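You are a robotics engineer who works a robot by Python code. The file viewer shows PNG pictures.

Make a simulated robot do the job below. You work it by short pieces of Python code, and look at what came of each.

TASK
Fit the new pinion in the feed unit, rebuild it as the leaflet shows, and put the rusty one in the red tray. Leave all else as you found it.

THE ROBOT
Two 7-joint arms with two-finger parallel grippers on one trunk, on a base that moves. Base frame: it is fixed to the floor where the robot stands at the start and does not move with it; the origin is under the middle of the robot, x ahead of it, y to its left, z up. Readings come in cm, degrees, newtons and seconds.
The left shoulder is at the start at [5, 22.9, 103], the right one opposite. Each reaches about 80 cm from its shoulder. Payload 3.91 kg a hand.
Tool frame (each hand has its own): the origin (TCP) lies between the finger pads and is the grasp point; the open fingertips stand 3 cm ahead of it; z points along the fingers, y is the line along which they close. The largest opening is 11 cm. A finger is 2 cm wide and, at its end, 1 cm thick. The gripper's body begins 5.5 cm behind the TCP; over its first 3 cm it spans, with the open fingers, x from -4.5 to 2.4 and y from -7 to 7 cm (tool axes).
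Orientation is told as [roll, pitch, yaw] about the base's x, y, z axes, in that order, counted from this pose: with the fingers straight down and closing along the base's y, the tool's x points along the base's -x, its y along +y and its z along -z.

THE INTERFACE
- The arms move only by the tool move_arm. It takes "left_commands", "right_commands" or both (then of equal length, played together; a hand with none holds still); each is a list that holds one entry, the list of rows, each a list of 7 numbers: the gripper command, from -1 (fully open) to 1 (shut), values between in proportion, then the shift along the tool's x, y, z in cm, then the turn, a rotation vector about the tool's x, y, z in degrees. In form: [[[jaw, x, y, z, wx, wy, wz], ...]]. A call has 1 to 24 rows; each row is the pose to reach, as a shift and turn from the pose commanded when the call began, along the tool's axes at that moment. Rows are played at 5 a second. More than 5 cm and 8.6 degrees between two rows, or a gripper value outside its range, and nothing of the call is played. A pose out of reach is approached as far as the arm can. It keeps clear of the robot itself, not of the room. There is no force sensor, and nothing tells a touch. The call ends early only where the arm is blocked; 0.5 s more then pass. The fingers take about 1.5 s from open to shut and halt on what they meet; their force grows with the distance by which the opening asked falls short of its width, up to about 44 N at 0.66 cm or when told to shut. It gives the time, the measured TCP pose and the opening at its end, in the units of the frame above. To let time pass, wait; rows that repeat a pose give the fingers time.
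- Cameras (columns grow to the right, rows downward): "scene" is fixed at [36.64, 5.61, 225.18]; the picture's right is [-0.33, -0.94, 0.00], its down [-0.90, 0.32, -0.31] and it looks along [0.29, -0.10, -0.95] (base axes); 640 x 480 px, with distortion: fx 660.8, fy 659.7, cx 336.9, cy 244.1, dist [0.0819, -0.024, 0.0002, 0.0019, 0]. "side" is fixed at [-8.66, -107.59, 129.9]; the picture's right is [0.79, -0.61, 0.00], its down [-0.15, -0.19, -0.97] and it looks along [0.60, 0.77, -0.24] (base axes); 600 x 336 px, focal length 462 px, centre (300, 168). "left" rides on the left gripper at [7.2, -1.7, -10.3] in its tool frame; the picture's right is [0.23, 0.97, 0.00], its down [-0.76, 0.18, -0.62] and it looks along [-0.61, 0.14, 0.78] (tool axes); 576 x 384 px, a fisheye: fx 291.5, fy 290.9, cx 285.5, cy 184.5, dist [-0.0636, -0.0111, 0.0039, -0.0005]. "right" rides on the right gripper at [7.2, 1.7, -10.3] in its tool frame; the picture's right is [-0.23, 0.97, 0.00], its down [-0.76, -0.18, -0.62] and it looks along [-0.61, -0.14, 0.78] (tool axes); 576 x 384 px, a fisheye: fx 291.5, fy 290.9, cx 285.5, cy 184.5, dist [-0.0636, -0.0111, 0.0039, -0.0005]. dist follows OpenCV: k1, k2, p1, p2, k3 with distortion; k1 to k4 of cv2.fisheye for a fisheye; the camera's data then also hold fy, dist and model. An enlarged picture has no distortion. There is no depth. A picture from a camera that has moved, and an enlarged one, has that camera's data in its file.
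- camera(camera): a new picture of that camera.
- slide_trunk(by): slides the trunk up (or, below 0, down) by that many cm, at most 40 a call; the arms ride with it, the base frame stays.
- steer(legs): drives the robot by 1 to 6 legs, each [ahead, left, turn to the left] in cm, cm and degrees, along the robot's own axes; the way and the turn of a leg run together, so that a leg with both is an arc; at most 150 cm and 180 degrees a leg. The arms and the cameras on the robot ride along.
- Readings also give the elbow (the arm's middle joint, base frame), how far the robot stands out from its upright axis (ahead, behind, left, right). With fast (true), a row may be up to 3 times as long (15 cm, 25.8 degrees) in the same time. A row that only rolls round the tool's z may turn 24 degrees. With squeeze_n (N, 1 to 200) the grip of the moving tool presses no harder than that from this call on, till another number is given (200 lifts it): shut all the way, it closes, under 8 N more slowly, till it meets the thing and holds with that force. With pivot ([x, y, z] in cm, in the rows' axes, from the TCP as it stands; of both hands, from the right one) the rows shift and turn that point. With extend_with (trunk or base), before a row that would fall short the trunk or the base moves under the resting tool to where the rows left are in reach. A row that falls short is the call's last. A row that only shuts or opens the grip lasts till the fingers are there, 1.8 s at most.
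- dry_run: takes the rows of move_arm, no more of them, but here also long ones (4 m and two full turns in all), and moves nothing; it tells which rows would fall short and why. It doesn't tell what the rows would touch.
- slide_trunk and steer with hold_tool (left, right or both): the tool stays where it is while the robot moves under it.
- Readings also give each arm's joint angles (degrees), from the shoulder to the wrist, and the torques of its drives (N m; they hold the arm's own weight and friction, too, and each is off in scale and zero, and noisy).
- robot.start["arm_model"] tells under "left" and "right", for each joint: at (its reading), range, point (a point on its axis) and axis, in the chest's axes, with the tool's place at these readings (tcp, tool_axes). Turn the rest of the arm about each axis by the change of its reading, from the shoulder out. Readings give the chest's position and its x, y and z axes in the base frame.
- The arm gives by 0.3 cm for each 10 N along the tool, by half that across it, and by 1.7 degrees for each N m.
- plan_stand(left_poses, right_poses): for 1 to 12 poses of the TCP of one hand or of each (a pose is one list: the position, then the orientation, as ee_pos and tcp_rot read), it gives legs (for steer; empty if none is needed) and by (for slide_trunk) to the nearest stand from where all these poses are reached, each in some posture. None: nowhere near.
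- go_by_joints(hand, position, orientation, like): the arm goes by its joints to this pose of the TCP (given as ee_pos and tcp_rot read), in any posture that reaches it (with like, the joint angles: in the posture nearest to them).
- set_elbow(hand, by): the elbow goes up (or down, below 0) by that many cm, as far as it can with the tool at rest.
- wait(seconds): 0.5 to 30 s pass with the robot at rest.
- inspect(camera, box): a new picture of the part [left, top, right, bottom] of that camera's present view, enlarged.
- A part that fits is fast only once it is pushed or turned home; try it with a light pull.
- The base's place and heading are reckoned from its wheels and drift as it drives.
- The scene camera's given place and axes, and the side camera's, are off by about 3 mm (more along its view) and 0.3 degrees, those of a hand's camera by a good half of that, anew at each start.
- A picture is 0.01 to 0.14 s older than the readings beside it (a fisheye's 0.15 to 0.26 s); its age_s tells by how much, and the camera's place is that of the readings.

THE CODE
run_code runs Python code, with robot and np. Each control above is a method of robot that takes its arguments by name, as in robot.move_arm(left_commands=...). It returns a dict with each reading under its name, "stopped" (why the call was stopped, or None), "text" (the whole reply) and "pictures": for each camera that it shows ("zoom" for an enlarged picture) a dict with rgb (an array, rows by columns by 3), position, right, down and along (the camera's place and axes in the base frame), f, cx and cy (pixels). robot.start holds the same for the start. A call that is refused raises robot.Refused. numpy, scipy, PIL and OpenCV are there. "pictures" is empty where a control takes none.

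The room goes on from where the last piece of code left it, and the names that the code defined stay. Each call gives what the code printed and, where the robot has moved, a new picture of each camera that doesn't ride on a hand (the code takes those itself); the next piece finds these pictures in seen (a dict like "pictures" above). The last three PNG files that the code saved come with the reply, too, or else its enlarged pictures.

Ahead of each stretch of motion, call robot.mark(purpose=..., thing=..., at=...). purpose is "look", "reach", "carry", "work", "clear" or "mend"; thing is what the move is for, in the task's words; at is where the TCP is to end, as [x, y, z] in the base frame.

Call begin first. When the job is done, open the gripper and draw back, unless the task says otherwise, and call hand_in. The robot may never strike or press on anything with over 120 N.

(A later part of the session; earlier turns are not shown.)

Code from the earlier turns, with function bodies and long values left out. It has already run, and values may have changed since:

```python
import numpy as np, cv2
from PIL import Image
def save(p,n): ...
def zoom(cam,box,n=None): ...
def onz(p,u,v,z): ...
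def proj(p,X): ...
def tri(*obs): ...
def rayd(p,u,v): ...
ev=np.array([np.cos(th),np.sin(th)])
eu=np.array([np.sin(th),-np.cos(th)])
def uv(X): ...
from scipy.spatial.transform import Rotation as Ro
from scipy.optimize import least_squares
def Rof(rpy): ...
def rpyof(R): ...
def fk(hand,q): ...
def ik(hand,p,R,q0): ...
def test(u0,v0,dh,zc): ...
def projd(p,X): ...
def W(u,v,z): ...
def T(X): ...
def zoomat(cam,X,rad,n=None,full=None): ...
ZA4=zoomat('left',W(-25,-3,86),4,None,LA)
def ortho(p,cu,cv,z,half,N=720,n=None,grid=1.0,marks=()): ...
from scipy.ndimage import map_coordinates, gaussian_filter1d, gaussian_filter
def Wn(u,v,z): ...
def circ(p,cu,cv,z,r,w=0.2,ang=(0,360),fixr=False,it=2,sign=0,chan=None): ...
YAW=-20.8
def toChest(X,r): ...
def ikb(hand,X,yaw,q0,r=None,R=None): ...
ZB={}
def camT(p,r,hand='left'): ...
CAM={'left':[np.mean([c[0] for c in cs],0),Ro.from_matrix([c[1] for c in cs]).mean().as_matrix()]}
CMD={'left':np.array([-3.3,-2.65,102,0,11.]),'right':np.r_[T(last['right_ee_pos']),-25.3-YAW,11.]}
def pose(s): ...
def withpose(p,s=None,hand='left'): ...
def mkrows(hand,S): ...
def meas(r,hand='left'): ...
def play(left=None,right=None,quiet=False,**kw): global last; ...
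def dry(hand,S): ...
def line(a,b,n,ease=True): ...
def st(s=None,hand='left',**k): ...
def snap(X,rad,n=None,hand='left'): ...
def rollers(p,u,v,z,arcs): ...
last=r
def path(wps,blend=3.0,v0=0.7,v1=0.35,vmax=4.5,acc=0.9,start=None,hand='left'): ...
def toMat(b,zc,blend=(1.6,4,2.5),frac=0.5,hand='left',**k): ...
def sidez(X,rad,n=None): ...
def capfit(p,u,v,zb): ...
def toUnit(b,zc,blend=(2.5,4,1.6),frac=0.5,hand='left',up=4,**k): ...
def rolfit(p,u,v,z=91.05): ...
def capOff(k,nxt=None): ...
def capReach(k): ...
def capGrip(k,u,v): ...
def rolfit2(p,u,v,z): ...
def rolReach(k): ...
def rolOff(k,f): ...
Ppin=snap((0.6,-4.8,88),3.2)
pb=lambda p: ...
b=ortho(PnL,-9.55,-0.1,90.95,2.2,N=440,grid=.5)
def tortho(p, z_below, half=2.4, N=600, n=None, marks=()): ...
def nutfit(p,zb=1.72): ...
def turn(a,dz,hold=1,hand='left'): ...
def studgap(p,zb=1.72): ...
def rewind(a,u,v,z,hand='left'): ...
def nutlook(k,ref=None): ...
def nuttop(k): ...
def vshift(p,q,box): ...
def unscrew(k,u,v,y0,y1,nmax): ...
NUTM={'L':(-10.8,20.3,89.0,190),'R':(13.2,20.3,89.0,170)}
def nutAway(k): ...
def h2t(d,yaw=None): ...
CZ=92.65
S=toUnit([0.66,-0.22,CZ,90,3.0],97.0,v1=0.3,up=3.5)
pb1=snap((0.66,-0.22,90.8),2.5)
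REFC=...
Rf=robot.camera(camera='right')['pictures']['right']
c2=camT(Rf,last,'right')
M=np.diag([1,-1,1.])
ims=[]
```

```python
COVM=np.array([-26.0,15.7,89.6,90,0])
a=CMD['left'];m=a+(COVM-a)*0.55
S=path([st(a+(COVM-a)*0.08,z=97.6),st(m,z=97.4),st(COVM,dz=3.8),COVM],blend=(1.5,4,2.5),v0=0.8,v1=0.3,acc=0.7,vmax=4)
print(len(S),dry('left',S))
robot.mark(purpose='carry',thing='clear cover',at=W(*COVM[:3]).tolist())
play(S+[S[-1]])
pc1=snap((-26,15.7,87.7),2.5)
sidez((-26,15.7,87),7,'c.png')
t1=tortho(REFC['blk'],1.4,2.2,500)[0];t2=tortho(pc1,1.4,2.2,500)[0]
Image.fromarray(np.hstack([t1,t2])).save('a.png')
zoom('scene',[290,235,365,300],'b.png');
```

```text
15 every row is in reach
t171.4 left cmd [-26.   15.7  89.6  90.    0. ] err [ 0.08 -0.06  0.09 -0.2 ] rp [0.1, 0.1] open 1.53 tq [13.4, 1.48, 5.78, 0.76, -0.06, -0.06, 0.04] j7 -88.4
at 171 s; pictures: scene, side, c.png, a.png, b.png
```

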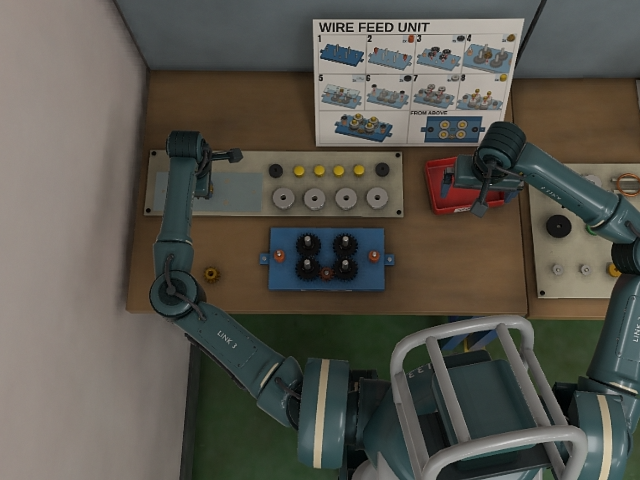

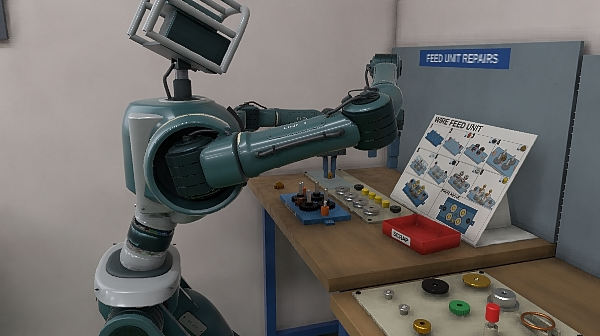

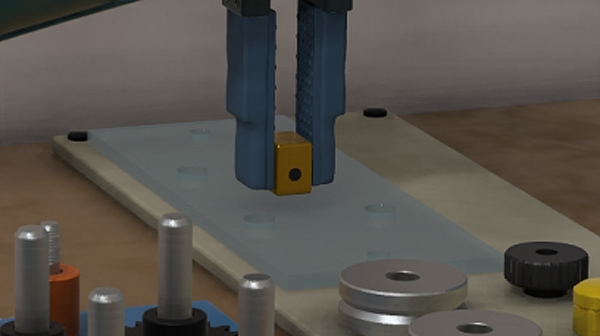

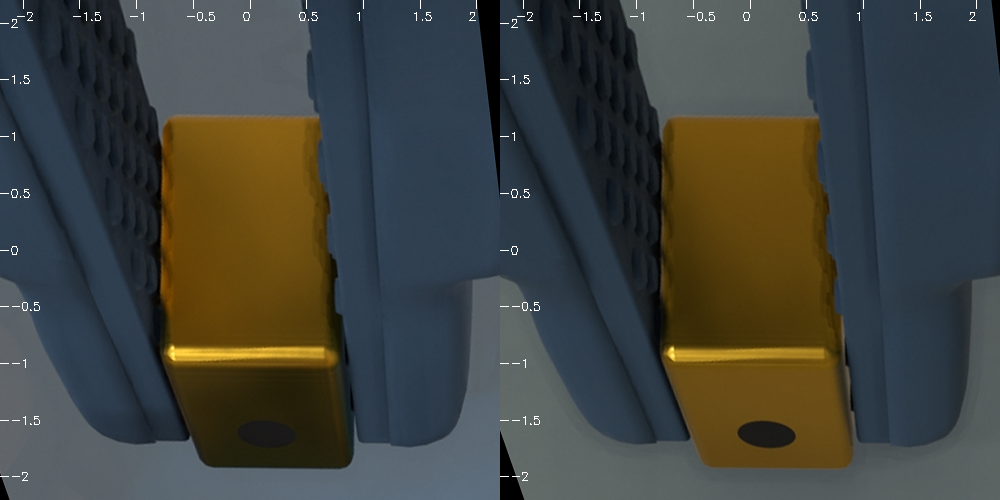

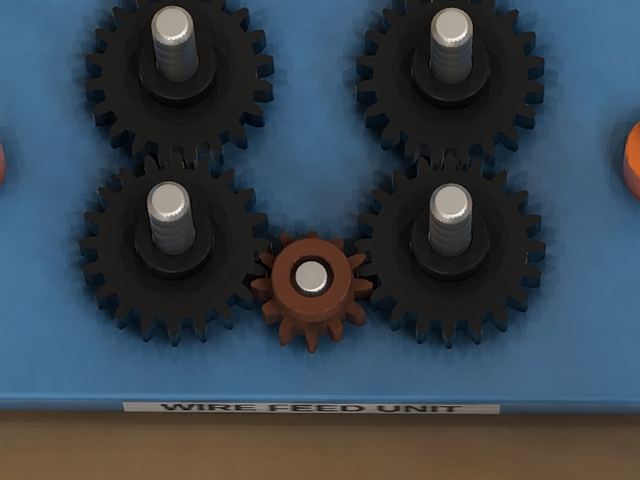

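```python
SG0=zoom('scene',[295,245,360,294])
robot.mark(purpose='clear',thing='clear cover',at=W(-26,15.7,93).tolist())
play([st(w=3.0)])
pc2=snap((-26,15.7,87.7),2.5)
Image.fromarray(np.hstack([t1,tortho(pc2,1.4,2.2,500)[0]])).save('c.png')
PZ=90.92;PIN=(0.62,-4.05)
S=toUnit([*PIN,PZ,90,3.6],97.0,v1=0.3,up=3.5,frac=0.42)
print(len(S),dry('left',S))
robot.mark(purpose='reach',thing='rusty pinion',at=W(*S[-1][:3]).tolist())
play(S+[S[-1]]*2)
PR0=snap((*PIN,88),3.2,'a.png');PR0w=snap((2.5,-2.5,88),7)
ortho(PR0,*PIN,88.6,2.6,N=650,grid=.5,n='b.png',marks=[(*PIN,1.1)]);
```

```text
t172.4 left cmd [-26.   15.7  89.6  90.    3. ] err [ 0.07 -0.06  0.11 -0.1 ] rp [0.0, 0.1] open 3.06 tq [12.63, 0.4, 5.04, 0.28, 0.01, -0.04, 0.01] j7 -88.4
15 every row is in reach
t175.9 left cmd [ 0.62 -4.05 90.92 90.    3.6 ] err [-0.06  0.02 -0.06 -0.1 ] rp [0.0, 0.1] open 3.53 tq [8.49, 0.26, 5.45, 0.41, -0.04, -0.07, 0.0] j7 -21.5
at 176 s; pictures: scene, side, c.png, a.png, b.png
```

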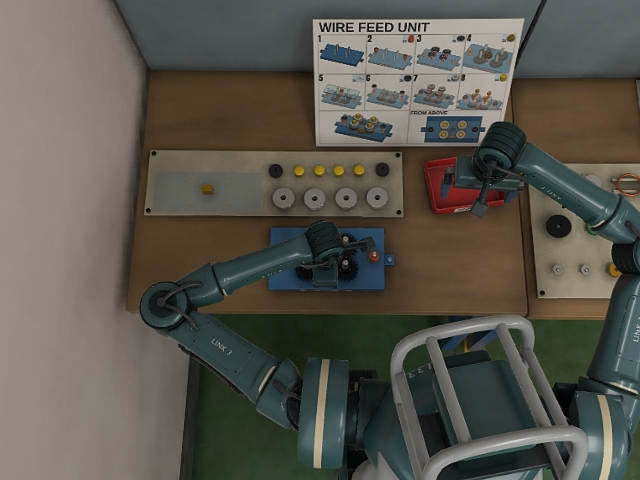

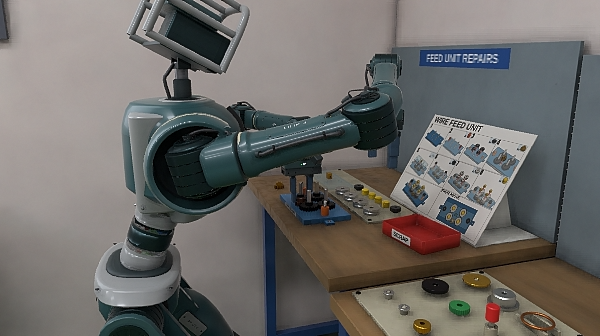

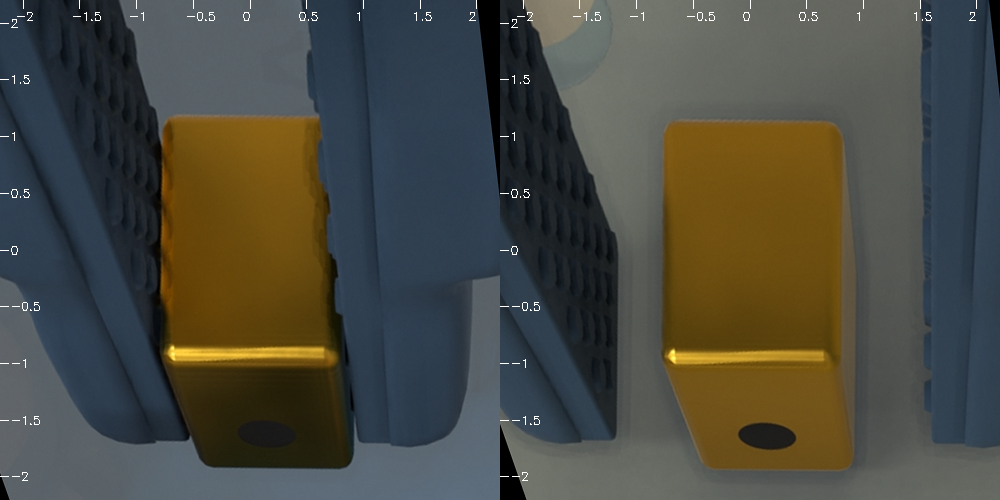

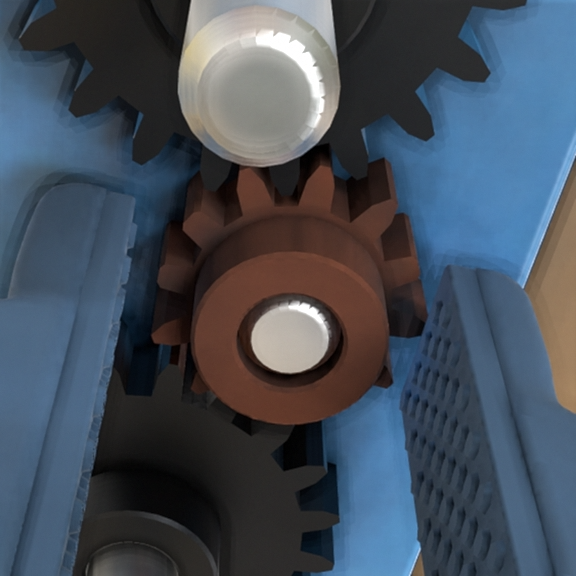

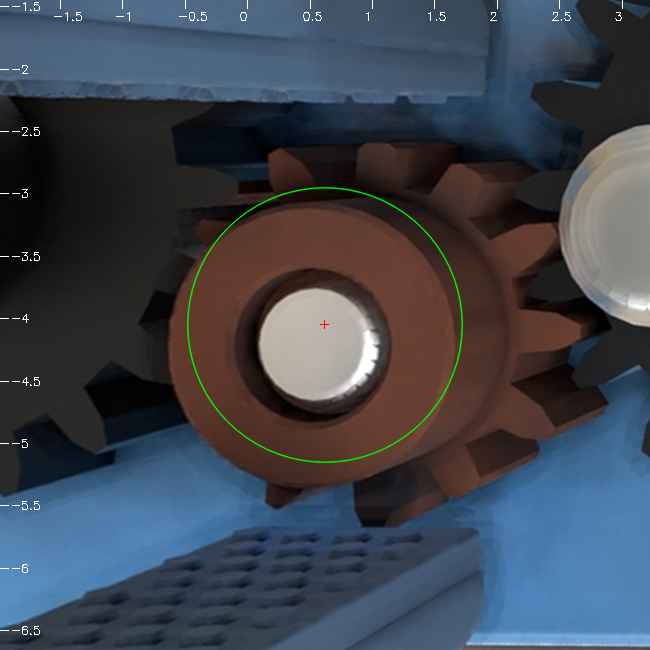

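```python
PRa=snap((4.62,-2.86,92.2),1.6);PRb=snap((4.7,2.35,92.2),1.6);PRs=snap((10.88,-0.4,90.5),1.6);PRp=snap((0.6,-4.2,88.4),2.2)
a=ortho(PR0,0.6,-4.2,87.6,2.6,N=520,grid=.5);b=ortho(SG0,*uv(onz(SG0,320,290,87.7)),87.7,2.6,N=520,grid=.5)
Image.fromarray(np.hstack([a,b])).save('a.png')
Image.fromarray(np.hstack([ortho(PRa,4.62,-2.86,92.2,1,N=340,grid=.25),ortho(PRb,4.7,2.35,92.2,1,N=340,grid=.25),ortho(PRs,10.88,-0.4,90.55,1,N=340,grid=.25)])).save('b.png')
sidez((0,-3.8,88.5),3.,'c.png');
```

```text
Traceback (most recent call last):
  File "code47", line 1, in <module>
    PRa=snap((4.62,-2.86,92.2),1.6);PRb=snap((4.7,2.35,92.2),1.6);PRs=snap((10.88,-0.4,90.5),1.6);PRp=snap((0.6,-4.2,88.4),2.2)
                                                                      ~~~~^^^^^^^^^^^^^^^^^^^^^^^
  File "code16", line 8, in snap
    p=withpose(zoomat(hand,W(*X),rad,n),hand=hand);p['reading']=meas(last,hand);PICS.append(p);return p
               ~~~~~~^^^^^^^^^^^^^^^^^^
  File "code11", line 20, in zoomat
    return zoom(cam,[int(round(b)) for b in box],n)
  File "code4", line 2, in zoom
    p=robot.inspect(camera=cam,box=box)['pictures']['zoom']
      ~~~~~~~~~~~~~^^^^^^^^^^^^^^^^^^^^
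Refused: -39 is not a number from 0 to 384
at 176 s; pictures: 347_zoom.png, 349_zoom.png
```

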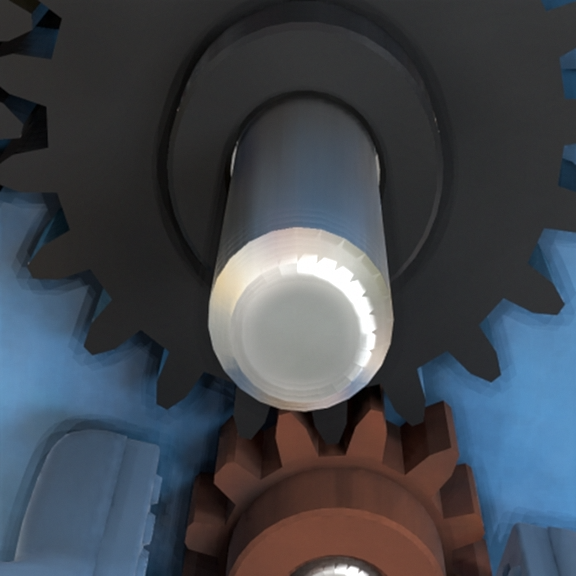

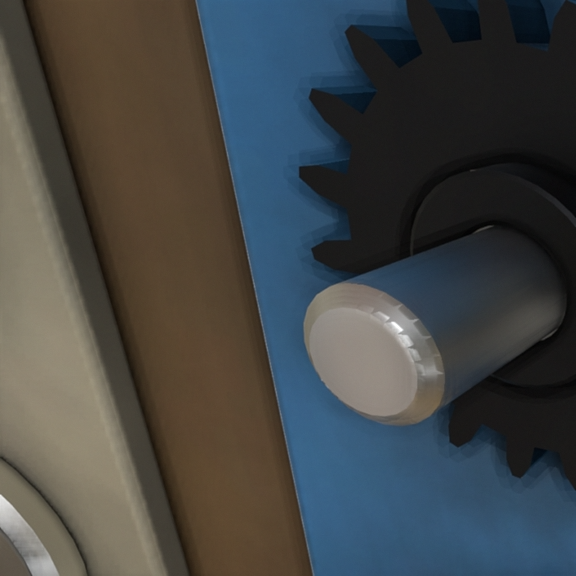

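```python
PRp=snap((0.6,-4.2,88.4),2.2)
a=ortho(PR0,0.6,-4.2,87.6,2.6,N=520,grid=.5);b=ortho(SG0,*uv(onz(SG0,320,280,87.7)),87.7,2.6,N=520,grid=.5)
Image.fromarray(np.hstack([a,b])).save('a.png')
Image.fromarray(np.hstack([ortho(PRa,4.62,-2.86,92.0,1,N=340,grid=.25),ortho(PRb,4.7,2.35,92.0,1,N=340,grid=.25),ortho(PRp,0.6,-4.2,88.4,1,N=340,grid=.25)])).save('b.png')
for z in (91.9,92.0,92.1):
    print(z,circ(PRa,4.62,-2.86,z,0.6,w=.2,ang=(100,260)),circ(PRb,4.7,2.35,z,0.6,w=.2,ang=(50,200)))
sidez((0,-3.8,88.5),3.,'c.png');
```

```text
91.9 [ 4.49  -3.045  0.606  0.001] [4.538 2.329 0.531 0.006]
92.0 [ 4.525 -3.038  0.599  0.002] [4.573 2.28  0.524 0.007]
92.1 [ 4.561 -3.032  0.593  0.001] [4.614 2.225 0.523 0.008]
at 176 s; pictures: a.png, b.png, c.png
```

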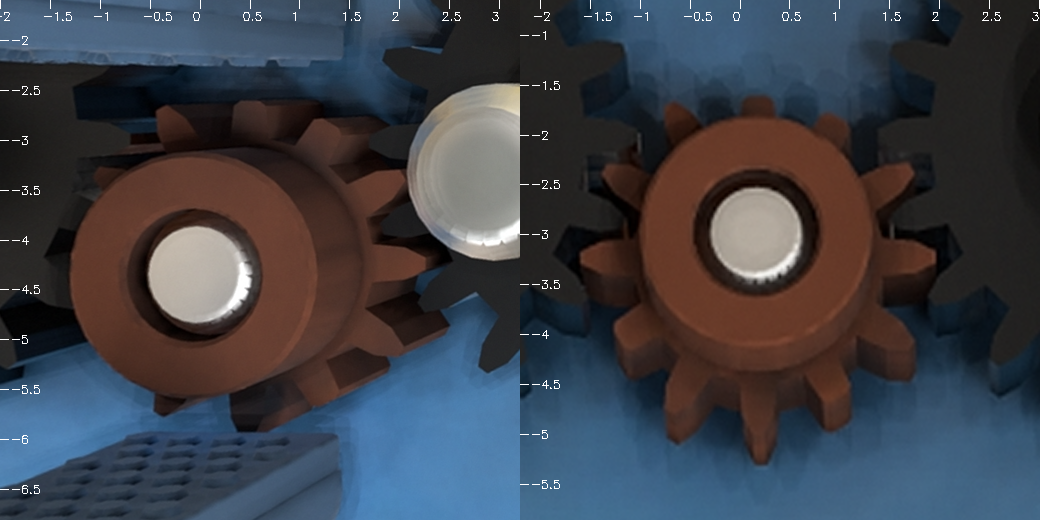

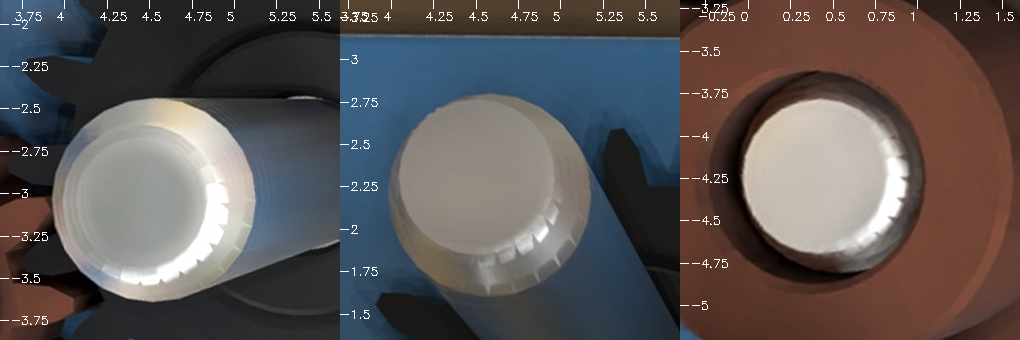

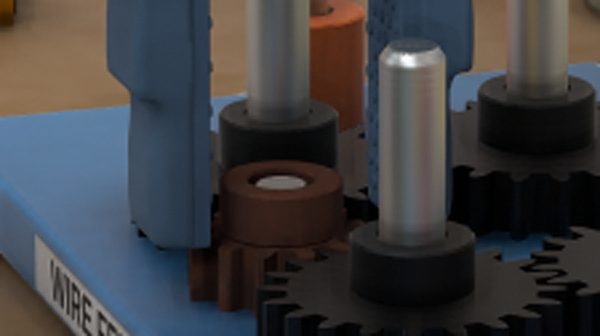

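```python
robot.mark(purpose='work',thing='rusty pinion',at=W(0.55,-4.21,PZ).tolist())
play([st(u=0.55,v=-4.21),st(u=0.55,v=-4.21,w=0)]);PING=CMD['left'].copy()
RG={'pin':snap((0.55,-4.21,88.4),2.6),'FR':snap((4.62,-2.86,92.2),1.6),'BR':snap((4.7,2.35,92.2),1.6)}
print(circ(RG['FR'],4.55,-3.0,92.0,0.6,w=.15,ang=(100,260)))
a=CMD['left'];b=np.array([27.6,15.6,89.85,90,0]);m=a+(b-a)*0.72
S=path([st(a,z=98.6),st(m,z=98.6),st(b,z=94.5),b],blend=(1.5,4,2.5),v0=0.35,v1=0.35,acc=0.55)
SR=line(CMD['right'],st(hand='right',u=51,v=3,z=113),10)
print(len(S),np.array(S)[:,:3].round(1).tolist())
SR2=SR+[SR[-1]]*(len(S)-len(SR))
print(robot.dry_run(left_commands=[mkrows('left',S)],right_commands=[mkrows('right',SR2)])['text'])
ortho(robot.camera(camera='right')['pictures']['right'],31,14,85.3,13,N=650,grid=2,n='a.png',marks=[(27.6,15.6,1.75)]);
```

```text
t176.7 left cmd [ 0.55 -4.21 90.92 90.    0.  ] err [-0.03  0.03  0.07 -0.2 ] rp [0.0, 0.1] open 2.16 tq [8.96, 1.13, 5.72, 0.65, -0.21, -0.14, 0.05] j7 -21.5
[ 4.583 -3.035  0.594  0.001]
20 [[0.6, -4.2, 91.5], [0.6, -4.2, 92.6], [0.6, -4.2, 94.3], [0.6, -4.2, 96.4], [1.4, -3.6, 98.6], [4.0, -1.7, 98.6], [7.0, 0.5, 98.6], [10.3, 2.9, 98.6], [13.4, 5.2, 98.6], [16.3, 7.3, 98.6], [18.9, 9.3, 98.4], [21.3, 11.0, 97.8], [23.3, 12.4, 96.8], [25.0, 13.7, 95.9], [26.5, 14.8, 95.0], [27.3, 15.4, 93.6], [27.6, 15.6, 92.3], [27.6, 15.6, 91.1], [27.6, 15.6, 90.3], [27.6, 15.6, 89.8]]
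every row is in reach
at 177 s; pictures: scene, side, a.png
```

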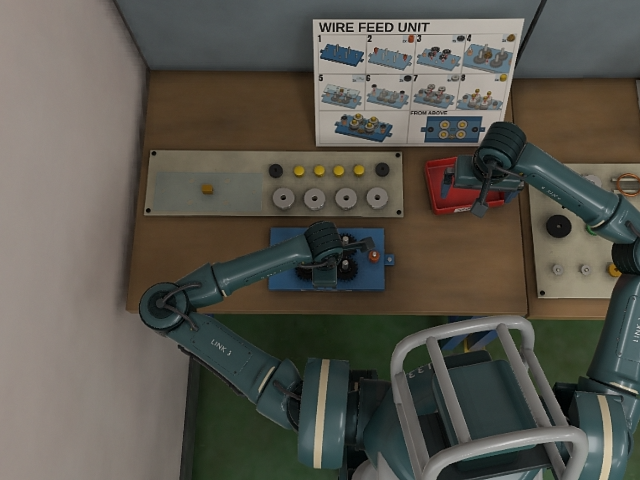

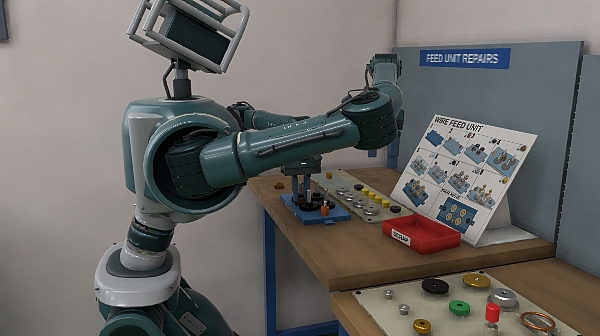

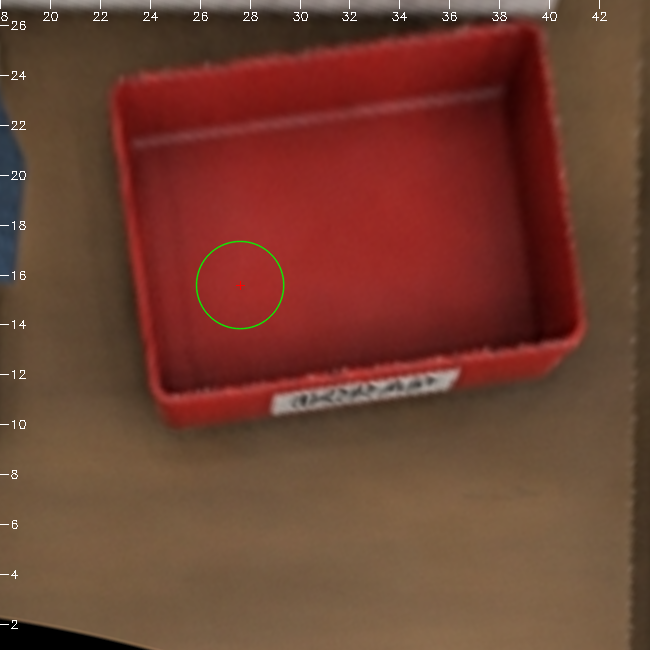

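```python
S=line(CMD['left'],st(z=95.2),7)
SR=line(CMD['right'],st(hand='right',u=51,v=3,z=113),7)
robot.mark(purpose='work',thing='rusty pinion',at=W(0.55,-4.21,95.2).tolist())
play(S,SR)
PL1=snap((0.55,-4.21,91),5,'a.png');sidez((0,-3.8,90),4.5,'c.png');
```

```text
t178.6 left cmd [ 0.55 -4.21 95.2  90.    0.  ] err [ 0.    0.09  0.06 -0.1 ] rp [0.0, 0.1] open 2.16 tq [9.32, 0.01, 5.52, -0.08, -0.03, -0.06, 0.01] j7 -21.1
t178.6 right cmd [ 51.    3.  113.   -4.5  11. ] err [-0.16  0.02 -0.17 -0.1 ] rp [0.2, 0.1] open 11.01 tq [10.19, -5.01, 3.35, -1.14, -0.19, 0.16, 0.11] j7 -135.7
at 179 s; pictures: scene, side, a.png, c.png
```

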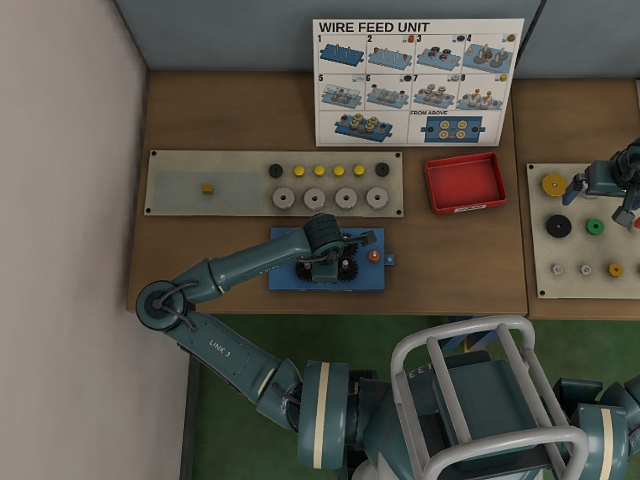

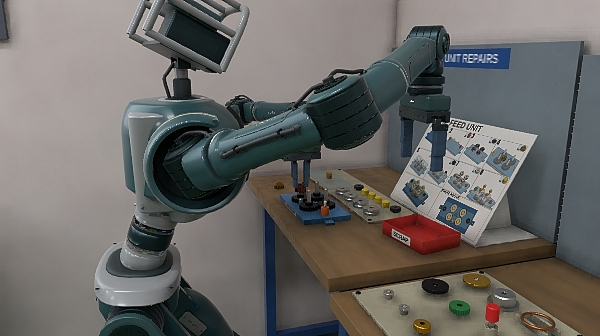

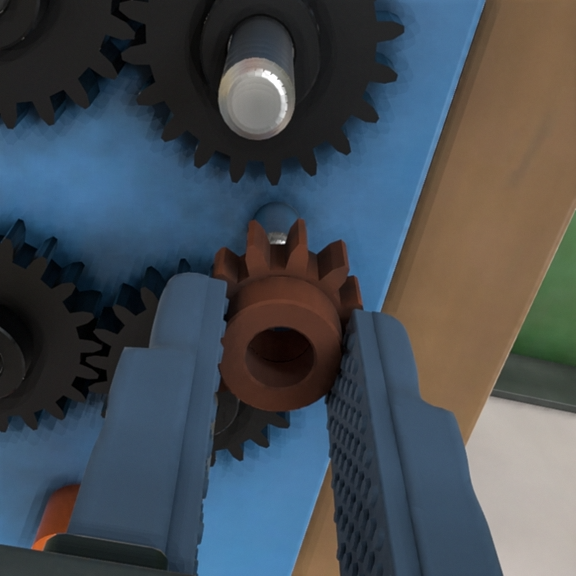

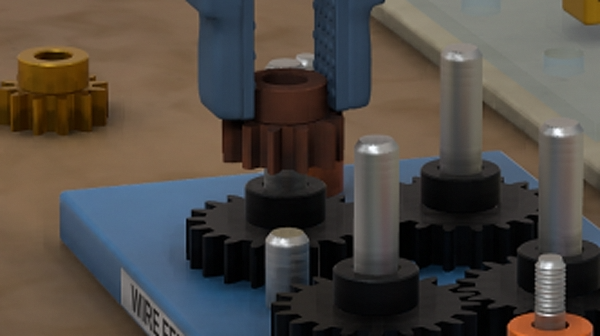

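```python
a=CMD['left'];b=np.array([28.2,16.0,89.9,90,0]);m=a+(b-a)*0.72
S=path([st(a,z=98.8),st(m,z=98.6),st(b,z=94.5),b],blend=(1.5,4,2.5),v0=0.9,v1=0.35,acc=0.8)
print(len(S),np.array(S)[:,:3].round(1).tolist(),dry('left',S))
robot.mark(purpose='carry',thing='rusty pinion',at=W(*b[:3]).tolist())
play(S)
pt1=snap((28.2,16,87),4,'a.png')
SG1=zoom('scene',[295,245,360,294],'b.png')
SN=zoom('scene',[191,259,231,289]);c=uv(onz(SN,320,240,86.2))
ortho(SN,*c,86.2,2.6,N=600,grid=.5,n='c.png');
```

```text
16 [[0.6, -4.2, 96.4], [0.8, -4.1, 98.3], [2.8, -2.6, 98.8], [5.5, -0.6, 98.8], [8.7, 1.8, 98.7], [12.2, 4.3, 98.7], [15.6, 6.8, 98.6], [18.8, 9.2, 98.5], [21.6, 11.2, 97.8], [24.0, 12.9, 96.7], [26.0, 14.4, 95.7], [27.5, 15.5, 94.5], [28.1, 16.0, 92.8], [28.2, 16.0, 91.4], [28.2, 16.0, 90.4], [28.2, 16.0, 89.9]] every row is in reach
t182.0 left cmd [28.2 16.  89.9 90.   0. ] err [-0.09  0.04 -0.02 -0.2 ] rp [0.0, 0.1] open 2.16 tq [17.25, 0.54, 4.72, 0.92, -0.11, -0.13, 0.02] j7 -37.2
at 182 s; pictures: scene, side, a.png, b.png, c.png
```

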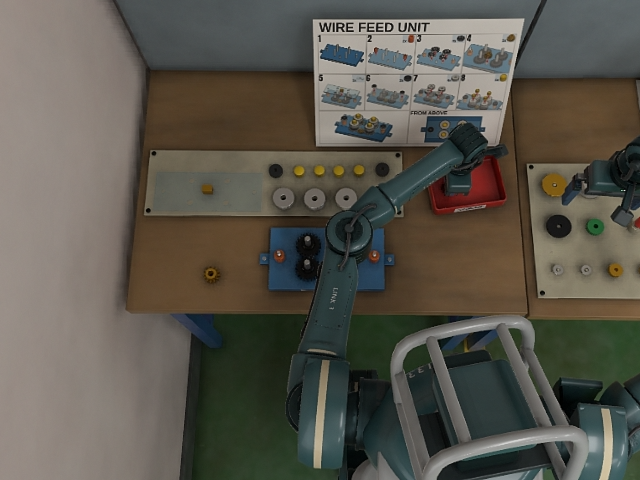

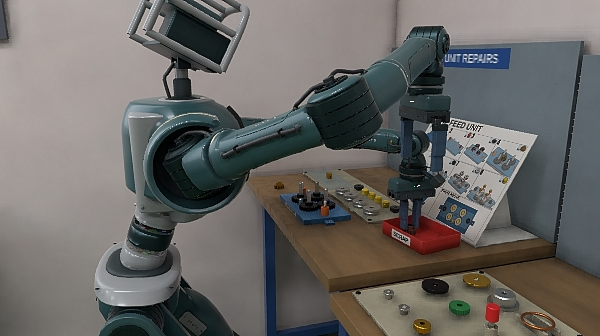

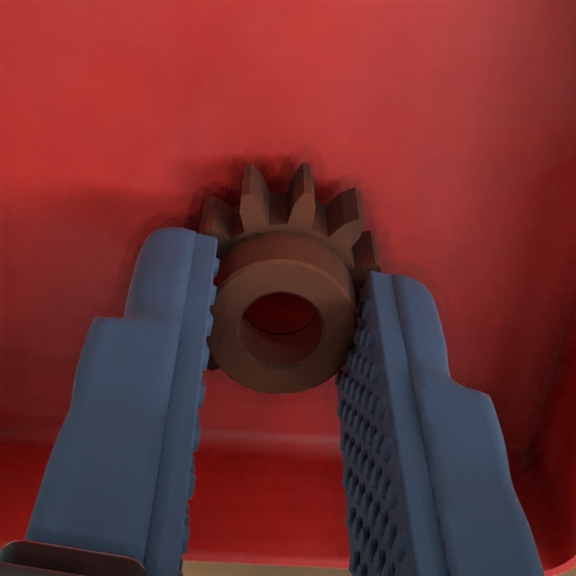

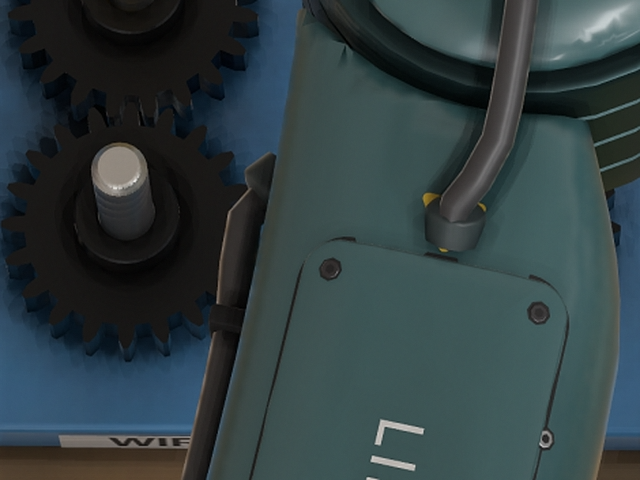

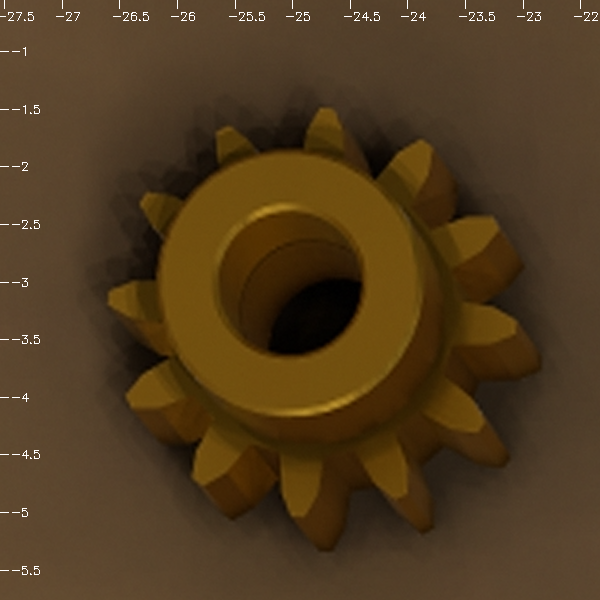

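```python
pn=pb(ZB['new'])
fa=circ(ZA4,-24.3,-3.7,87.1,0.62,w=.35,it=4,chan=(1,1,0));fb=circ(pn,-24.3,-3.85,87.1,0.62,w=.35,it=4,chan=(1,1,0));print(fa,fb)
Image.fromarray(np.hstack([ortho(ZA4,-24.3,-3.8,87.1,2.5,N=450,grid=.5),ortho(pn,-24.3,-3.8,87.1,2.5,N=450,grid=.5)])).save('c.png')
robot.mark(purpose='clear',thing='rusty pinion',at=W(28.2,16,95).tolist())
play([st(w=3.6)])
pt2=snap((28.2,16,87),4,'b.png')
NEW=(-24.33,-3.83);NPZ=89.42
a=CMD['left'];b=np.array([*NEW,NPZ,86.3,3.6])
S=path([st(a,z=95),st(a+(b-a)*0.22,z=98.3),st(a+(b-a)*0.76,z=97.5),st(b,dz=3.5),b],blend=(2.5,4,4,2.2),v0=0.9,v1=0.3,acc=1.0,vmax=4.8)
print(len(S),dry('left',S))
robot.mark(purpose='reach',thing='new pinion',at=W(*b[:3]).tolist())
play((S+[S[-1]]*2)[:24])
PN1=snap((*NEW,86.6),3.0)
Image.fromarray(np.hstack([tortho(RG['pin'],2.32,2.4,550)[0],tortho(PN1,2.32,2.4,550)[0]])).save('a.png')
```

```text
[-24.197  -3.585   0.618   0.006] [-24.345  -3.738   0.619   0.005]
t182.6 left cmd [28.2 16.  89.9 90.   3.6] err [-0.11  0.05  0.01 -0.1 ] rp [0.0, 0.1] open 3.53 tq [16.53, -0.47, 4.7, 0.66, -0.01, -0.03, -0.01] j7 -37.2
19 every row is in reach
t186.9 left cmd [-24.33  -3.83  89.42  86.3    3.6 ] err [-0.06 -0.22 -0.05 -0.1 ] rp [-0.2, -0.1] open 3.53 tq [4.72, 2.37, 6.2, 0.68, 0.0, -0.01, 0.03] j7 -75.4
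at 187 s; pictures: scene, side, c.png, b.png, a.png
```

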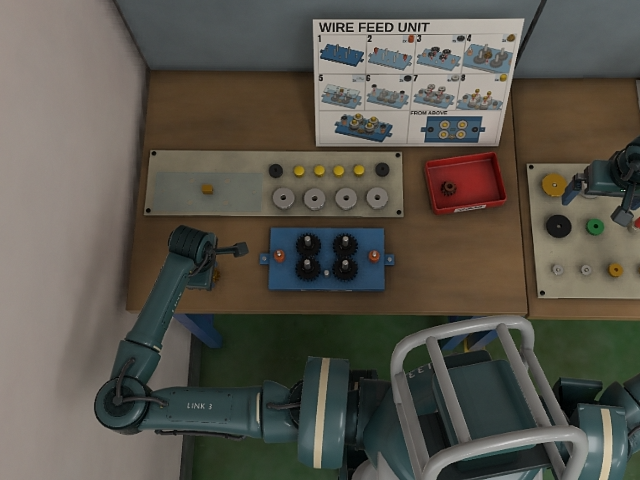

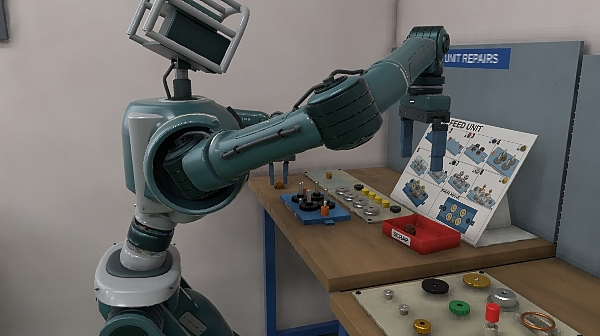

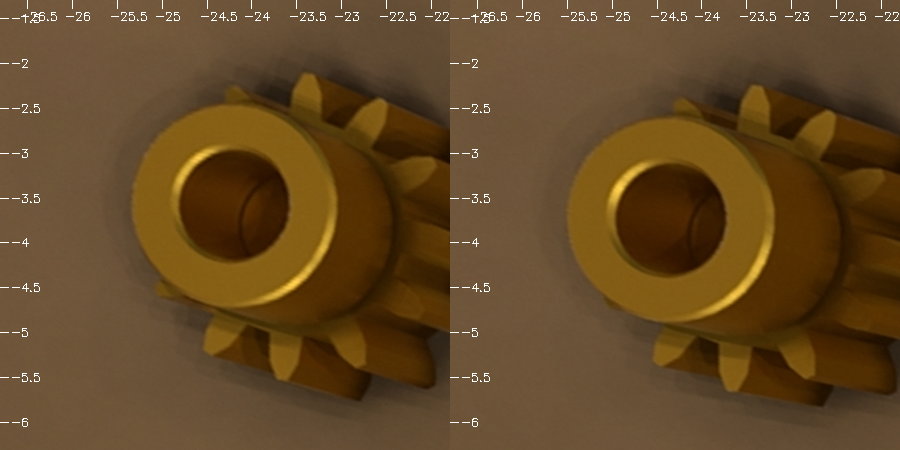

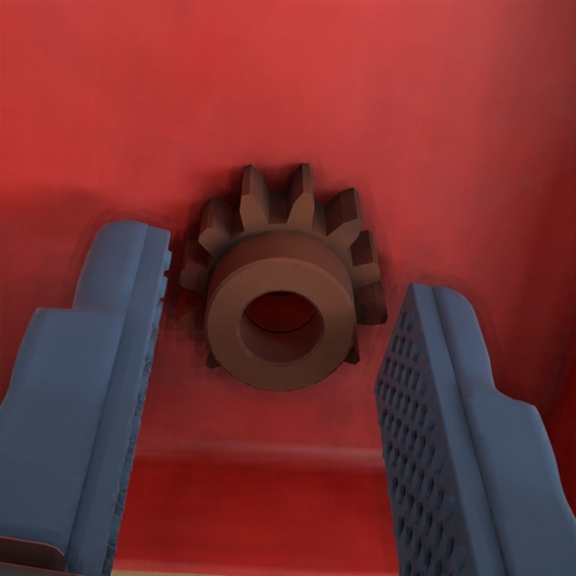

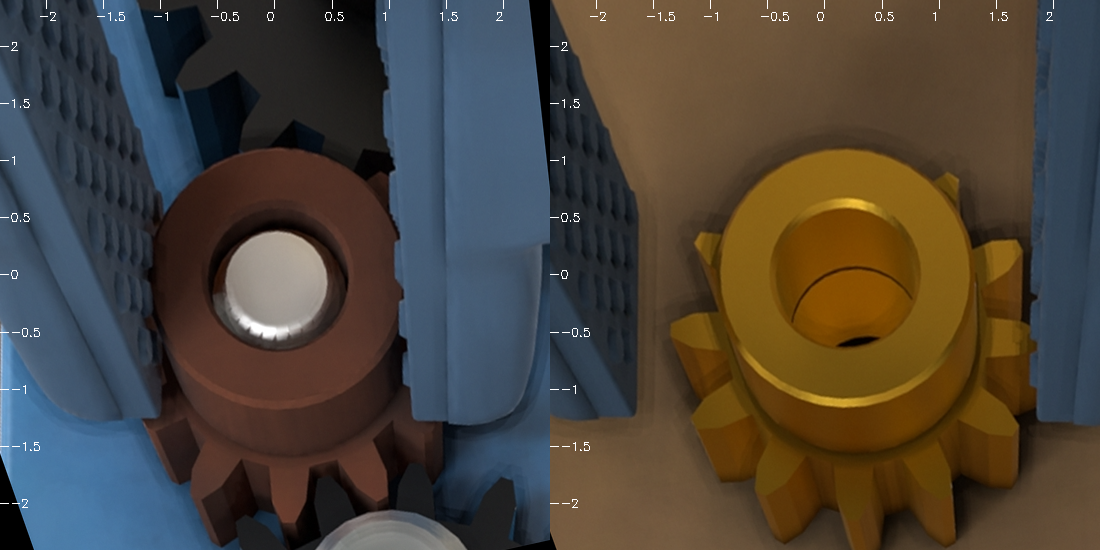

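```python
d=h2t((0.155,0.01));u,v=CMD['left'][:2]+d
robot.mark(purpose='work',thing='new pinion',at=W(u,v,NPZ).tolist())
play([st(u=u,v=v),st(u=u,v=v,w=0)])
PN2=snap((u,v,86.6),3.0)
Image.fromarray(np.hstack([tortho(RG['pin'],3.25,2.4,550)[0],tortho(PN2,3.25,2.4,550)[0]])).save('a.png')
def pinfit(p,zb=2.32):
    q=withpose(p,[0,0,100,0,0],'left')
    return np.r_[circ(q,0,0,100-zb,1.12,w=.2,ang=(40,140),fixr=True,it=3)[[0,1,3]],circ(q,0,0,100-zb,0.62,w=.15,ang=(200,340),fixr=True,it=3)[[0,1,3]]]
print(pinfit(RG['pin']),pinfit(PN2))
SG1=zoom('scene',[295,245,360,294])
Image.fromarray(np.hstack([ortho(SG0,0.17,-3.0,87.7,3,N=550,grid=.5),ortho(SG1,0.17,-3.0,87.7,3,N=550,grid=.5)])).save('b.png')
```

```text
t187.6 left cmd [-24.33  -3.67  89.42  86.3    0.  ] err [ 0.03 -0.02  0.17 -0.1 ] rp [-0.2, -0.1] open 2.2 tq [4.5, 2.0, 6.02, 0.38, -0.01, -0.12, 0.01] j7 -75.4
[ 0.025 -0.008  0.002 -0.066  0.093  0.03 ] [ 0.04   0.002  0.003  0.055 -0.011  0.01 ]
at 188 s; pictures: scene, side, a.png, b.png
```

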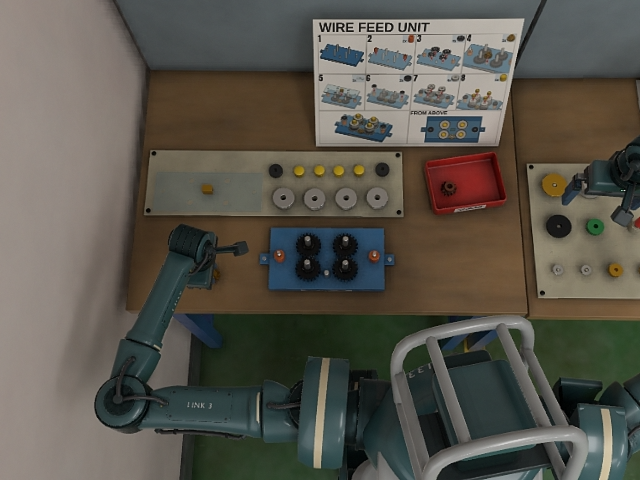

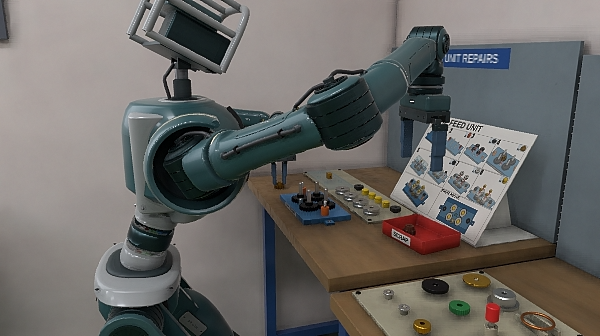

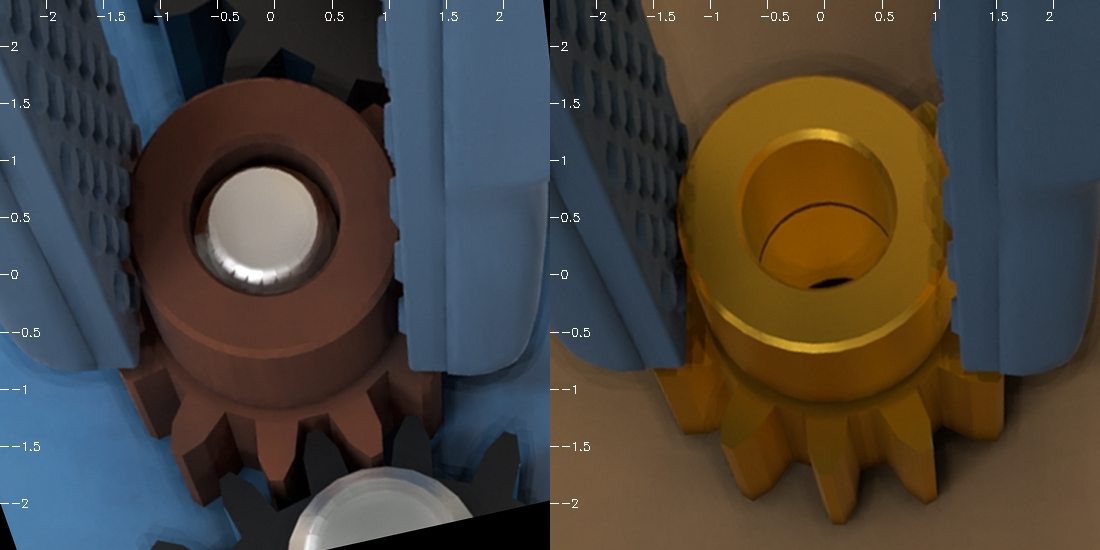

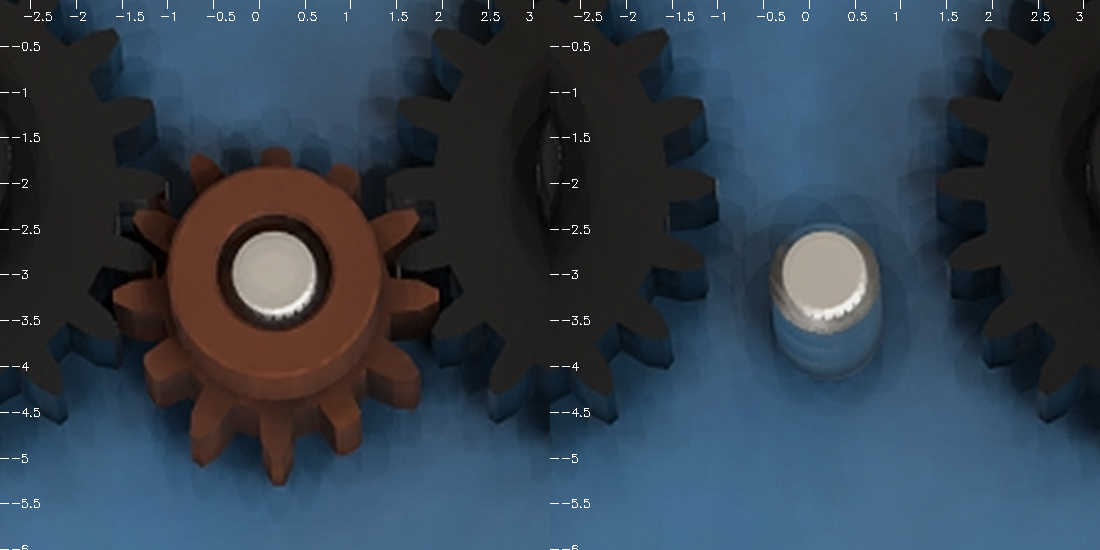

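```python
UC=np.array([0.66,-0.22]);UT=np.radians(-0.8)
def U(a,b): return UC+np.array([a*np.cos(UT)-b*np.sin(UT),a*np.sin(UT)+b*np.cos(UT)])
MOD={'FL':U(-4,-2.615),'FR':U(4,-2.615),'BL':U(-4,2.615),'BR':U(4,2.615),'sL':U(-10.22,0),'sR':U(10.22,0),'pin':U(0,-3.82)}
from scipy.spatial import ConvexHull
def axpts(p,k,d=np.zeros(3),zlo=90.9):
    u,v=MOD[k]+d[:2];a=np.linspace(0,2*np.pi,96,endpoint=False)
    rings=[(0.598,zlo),(0.598,92.0),(0.45,92.22)]
    X=np.vstack([Wn(u+r*np.cos(a),v+r*np.sin(a),z+d[2]) for r,z in rings]);m=projd(p,X);hv=ConvexHull(m).vertices
    out=[];nr=[]
    for i,j in zip(hv,np.roll(hv,-1)):
        if i<96 and j<96: continue
        e=m[j]-m[i];L=np.linalg.norm(e);n=np.array([e[1],-e[0]])/L
        for t in (np.linspace(.1,.9,14) if (i<96)!=(j<96) else [0.5]):
            out.append(X[i]+(X[j]-X[i])*t);nr.append(n)
    return np.array(out),np.array(nr)
def D3(d): return np.r_[d[0]*eu+d[1]*ev,d[2]]
def unitfit(obs,n=None,d0=(0,0,0),zlo=90.9,ws=(0.3,0.12,0.05,0.04),zprior=None):
    d=np.array(d0,float)
    for w in ws:
        E=[]
        for p,k in obs:
            X,nr=axpts(p,k,d,zlo);m=projd(p,X);sc_=p['f']/((X[0]-p['position'])@p['along']);im=p['rgb'].astype(float)
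            s=np.linspace(-w,w,41)*sc_;Q=m[:,None,:]+nr[:,None,:]*s[None,:,None]-0.5
            ok=(Q.min((1,2))>1)&(Q.max((1,2))<im.shape[0]-2)
            pr=np.stack([map_coordinates(np.log(im[...,c]+12),[Q[...,1],Q[...,0]],order=1,mode='nearest') for c in range(3)],-1)
            g=np.linalg.norm(gaussian_filter1d(pr,max(1,1.2/(s[1]-s[0])),axis=1,order=1),axis=2)*np.exp(-(s/sc_/w)**2*0.7)
            j=g[:,2:-2].argmax(1)+2;E.append((p,X[ok]-D3(d),nr[ok],(m+nr*s[j][:,None])[ok],sc_))
        def f(x):
            r=np.concatenate([((projd(p,X+D3(x))-m)*nr).sum(1)/s_ for p,X,nr,m,s_ in E])
            return r if zprior is None else np.r_[r,np.full(25,(x[2]-zprior)*0.1)]
        so=least_squares(f,d,loss='cauchy',f_scale=w/5);d=so.x
    if n:
        ims=[]
        for p,k in obs:
            im=p['rgb'].copy()
            for a in projd(p,axpts(p,k,d,zlo)[0]): cv2.circle(im,(int(a[0]),int(a[1])),1,(0,255,0),-1)
            ims.append(cv2.resize(im,(400,400)))
        Image.fromarray(np.hstack(ims)).save(n)
    return d,round(float(np.median(abs(so.fun))),4)
dref,e=unitfit([(RG['FR'],'FR'),(RG['BR'],'BR')],'b.png',d0=(-0.05,-0.15,0));print('ref',dref,e)
a=CMD['left'];b=np.array([0.60,-4.12,93.35,90,0])
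S=path([st(a,z=94),st(a+(b-a)*0.45,z=98),st(b,z=98.2),b],blend=(3,3,1.5),v0=0.6,v1=0.3,acc=0.8)
print(len(S),np.array(S)[:,:3].round(1).tolist())
robot.mark(purpose='carry',thing='new pinion',at=W(0.6,-4.1,PZ).tolist())
play(S+[S[-1]]*3)
def axsnap(*ks): return [(snap((*MOD[k],91.8),1.6),k) for k in ks]
ob=axsnap('FR','BR');dh,e=unitfit(ob,'a.png');print('now',dh,e)
print('target',PING[:3]+dh-dref, 'pinion in hand',pinfit(snap((0.6,-4.1,90.7),3)))
sidez((0,-3.8,89),3.5,'c.png');
```

```text
ref [-0.069 -0.147 -0.052] 0.0041
14 [[-24.3, -3.7, 90.4], [-24.2, -3.7, 92.1], [-23.0, -3.7, 94.2], [-20.0, -3.8, 95.5], [-16.2, -3.8, 96.9], [-12.1, -3.9, 97.9], [-8.4, -4.0, 98.1], [-5.1, -4.0, 98.1], [-2.3, -4.1, 98.2], [-0.0, -4.1, 98.0], [0.6, -4.1, 96.3], [0.6, -4.1, 94.9], [0.6, -4.1, 93.9], [0.6, -4.1, 93.4]]
t191.1 left cmd [ 0.6  -4.12 93.35 90.    0.  ] err [-0.09 -0.01  0.08  0.1 ] rp [-0.2, -0.1] open 2.19 tq [9.53, 0.33, 5.53, 0.04, 0.03, -0.06, -0.01] j7 -21.1
now [ 0.058 -0.007  0.001] 0.002
target [ 0.677 -4.07  90.973] pinion in hand [0.036 0.012 0.005 0.053 0.006 0.006]
at 191 s; pictures: scene, side, b.png, a.png, c.png
```

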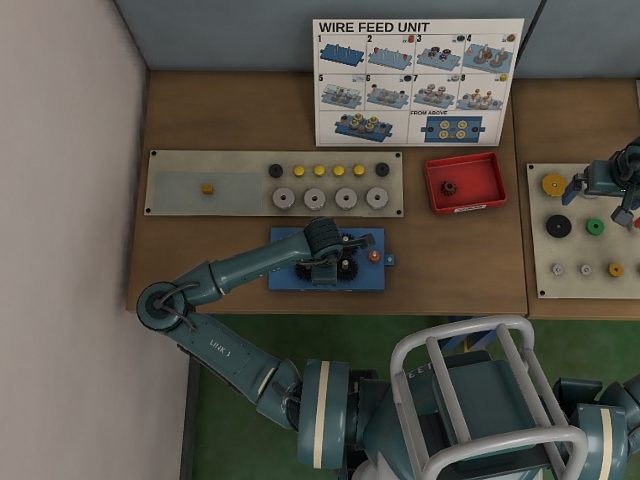

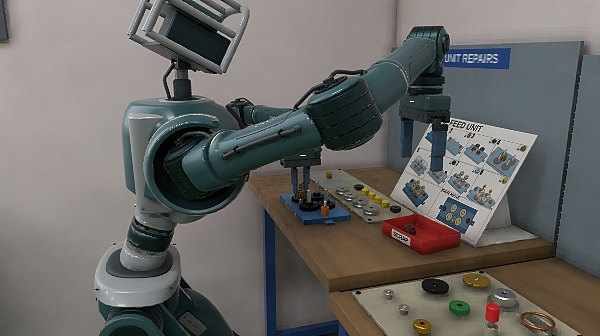

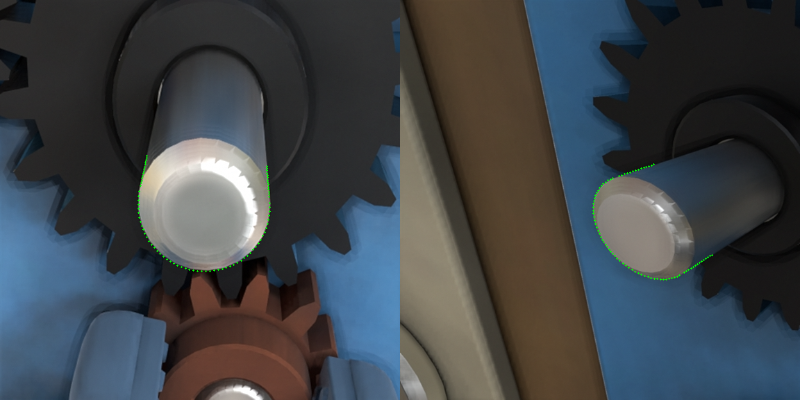

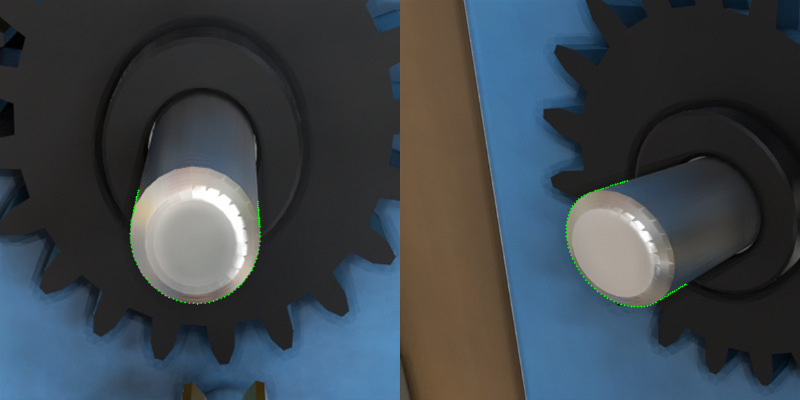

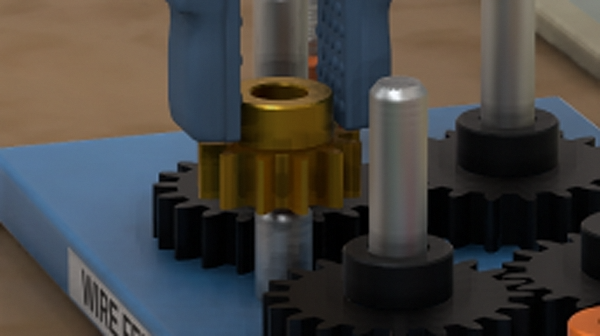

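```python
robot.mark(purpose='work',thing='new pinion',at=W(0.685,-4.08,PZ).tolist())
s=st(u=0.685,v=-4.08)
play([st(s,z=z) for z in (93.3,93.05,92.75,92.45,92.15,91.85,91.75,91.75)])
ob=axsnap('FR','BR');dh,e=unitfit(ob);print('now',dh,e)
p=snap((0.6,-4.1,89),3,'a.png');print(pinfit(p))
sidez((0,-3.8,89),3.5,'c.png');
```

```text
t193.0 left cmd [ 0.68 -4.08 91.75 90.    0.  ] err [-0.17 -0.17  0.17  0.1 ] rp [-0.2, -0.1] open 2.19 tq [8.6, 0.94, 5.54, 0.58, -0.14, -0.15, 0.02] j7 -20.9
now [-0.007  0.017 -0.068] 0.0021
[0.032 0.015 0.007 0.038 0.013 0.002]
at 193 s; pictures: scene, side, a.png, c.png
```

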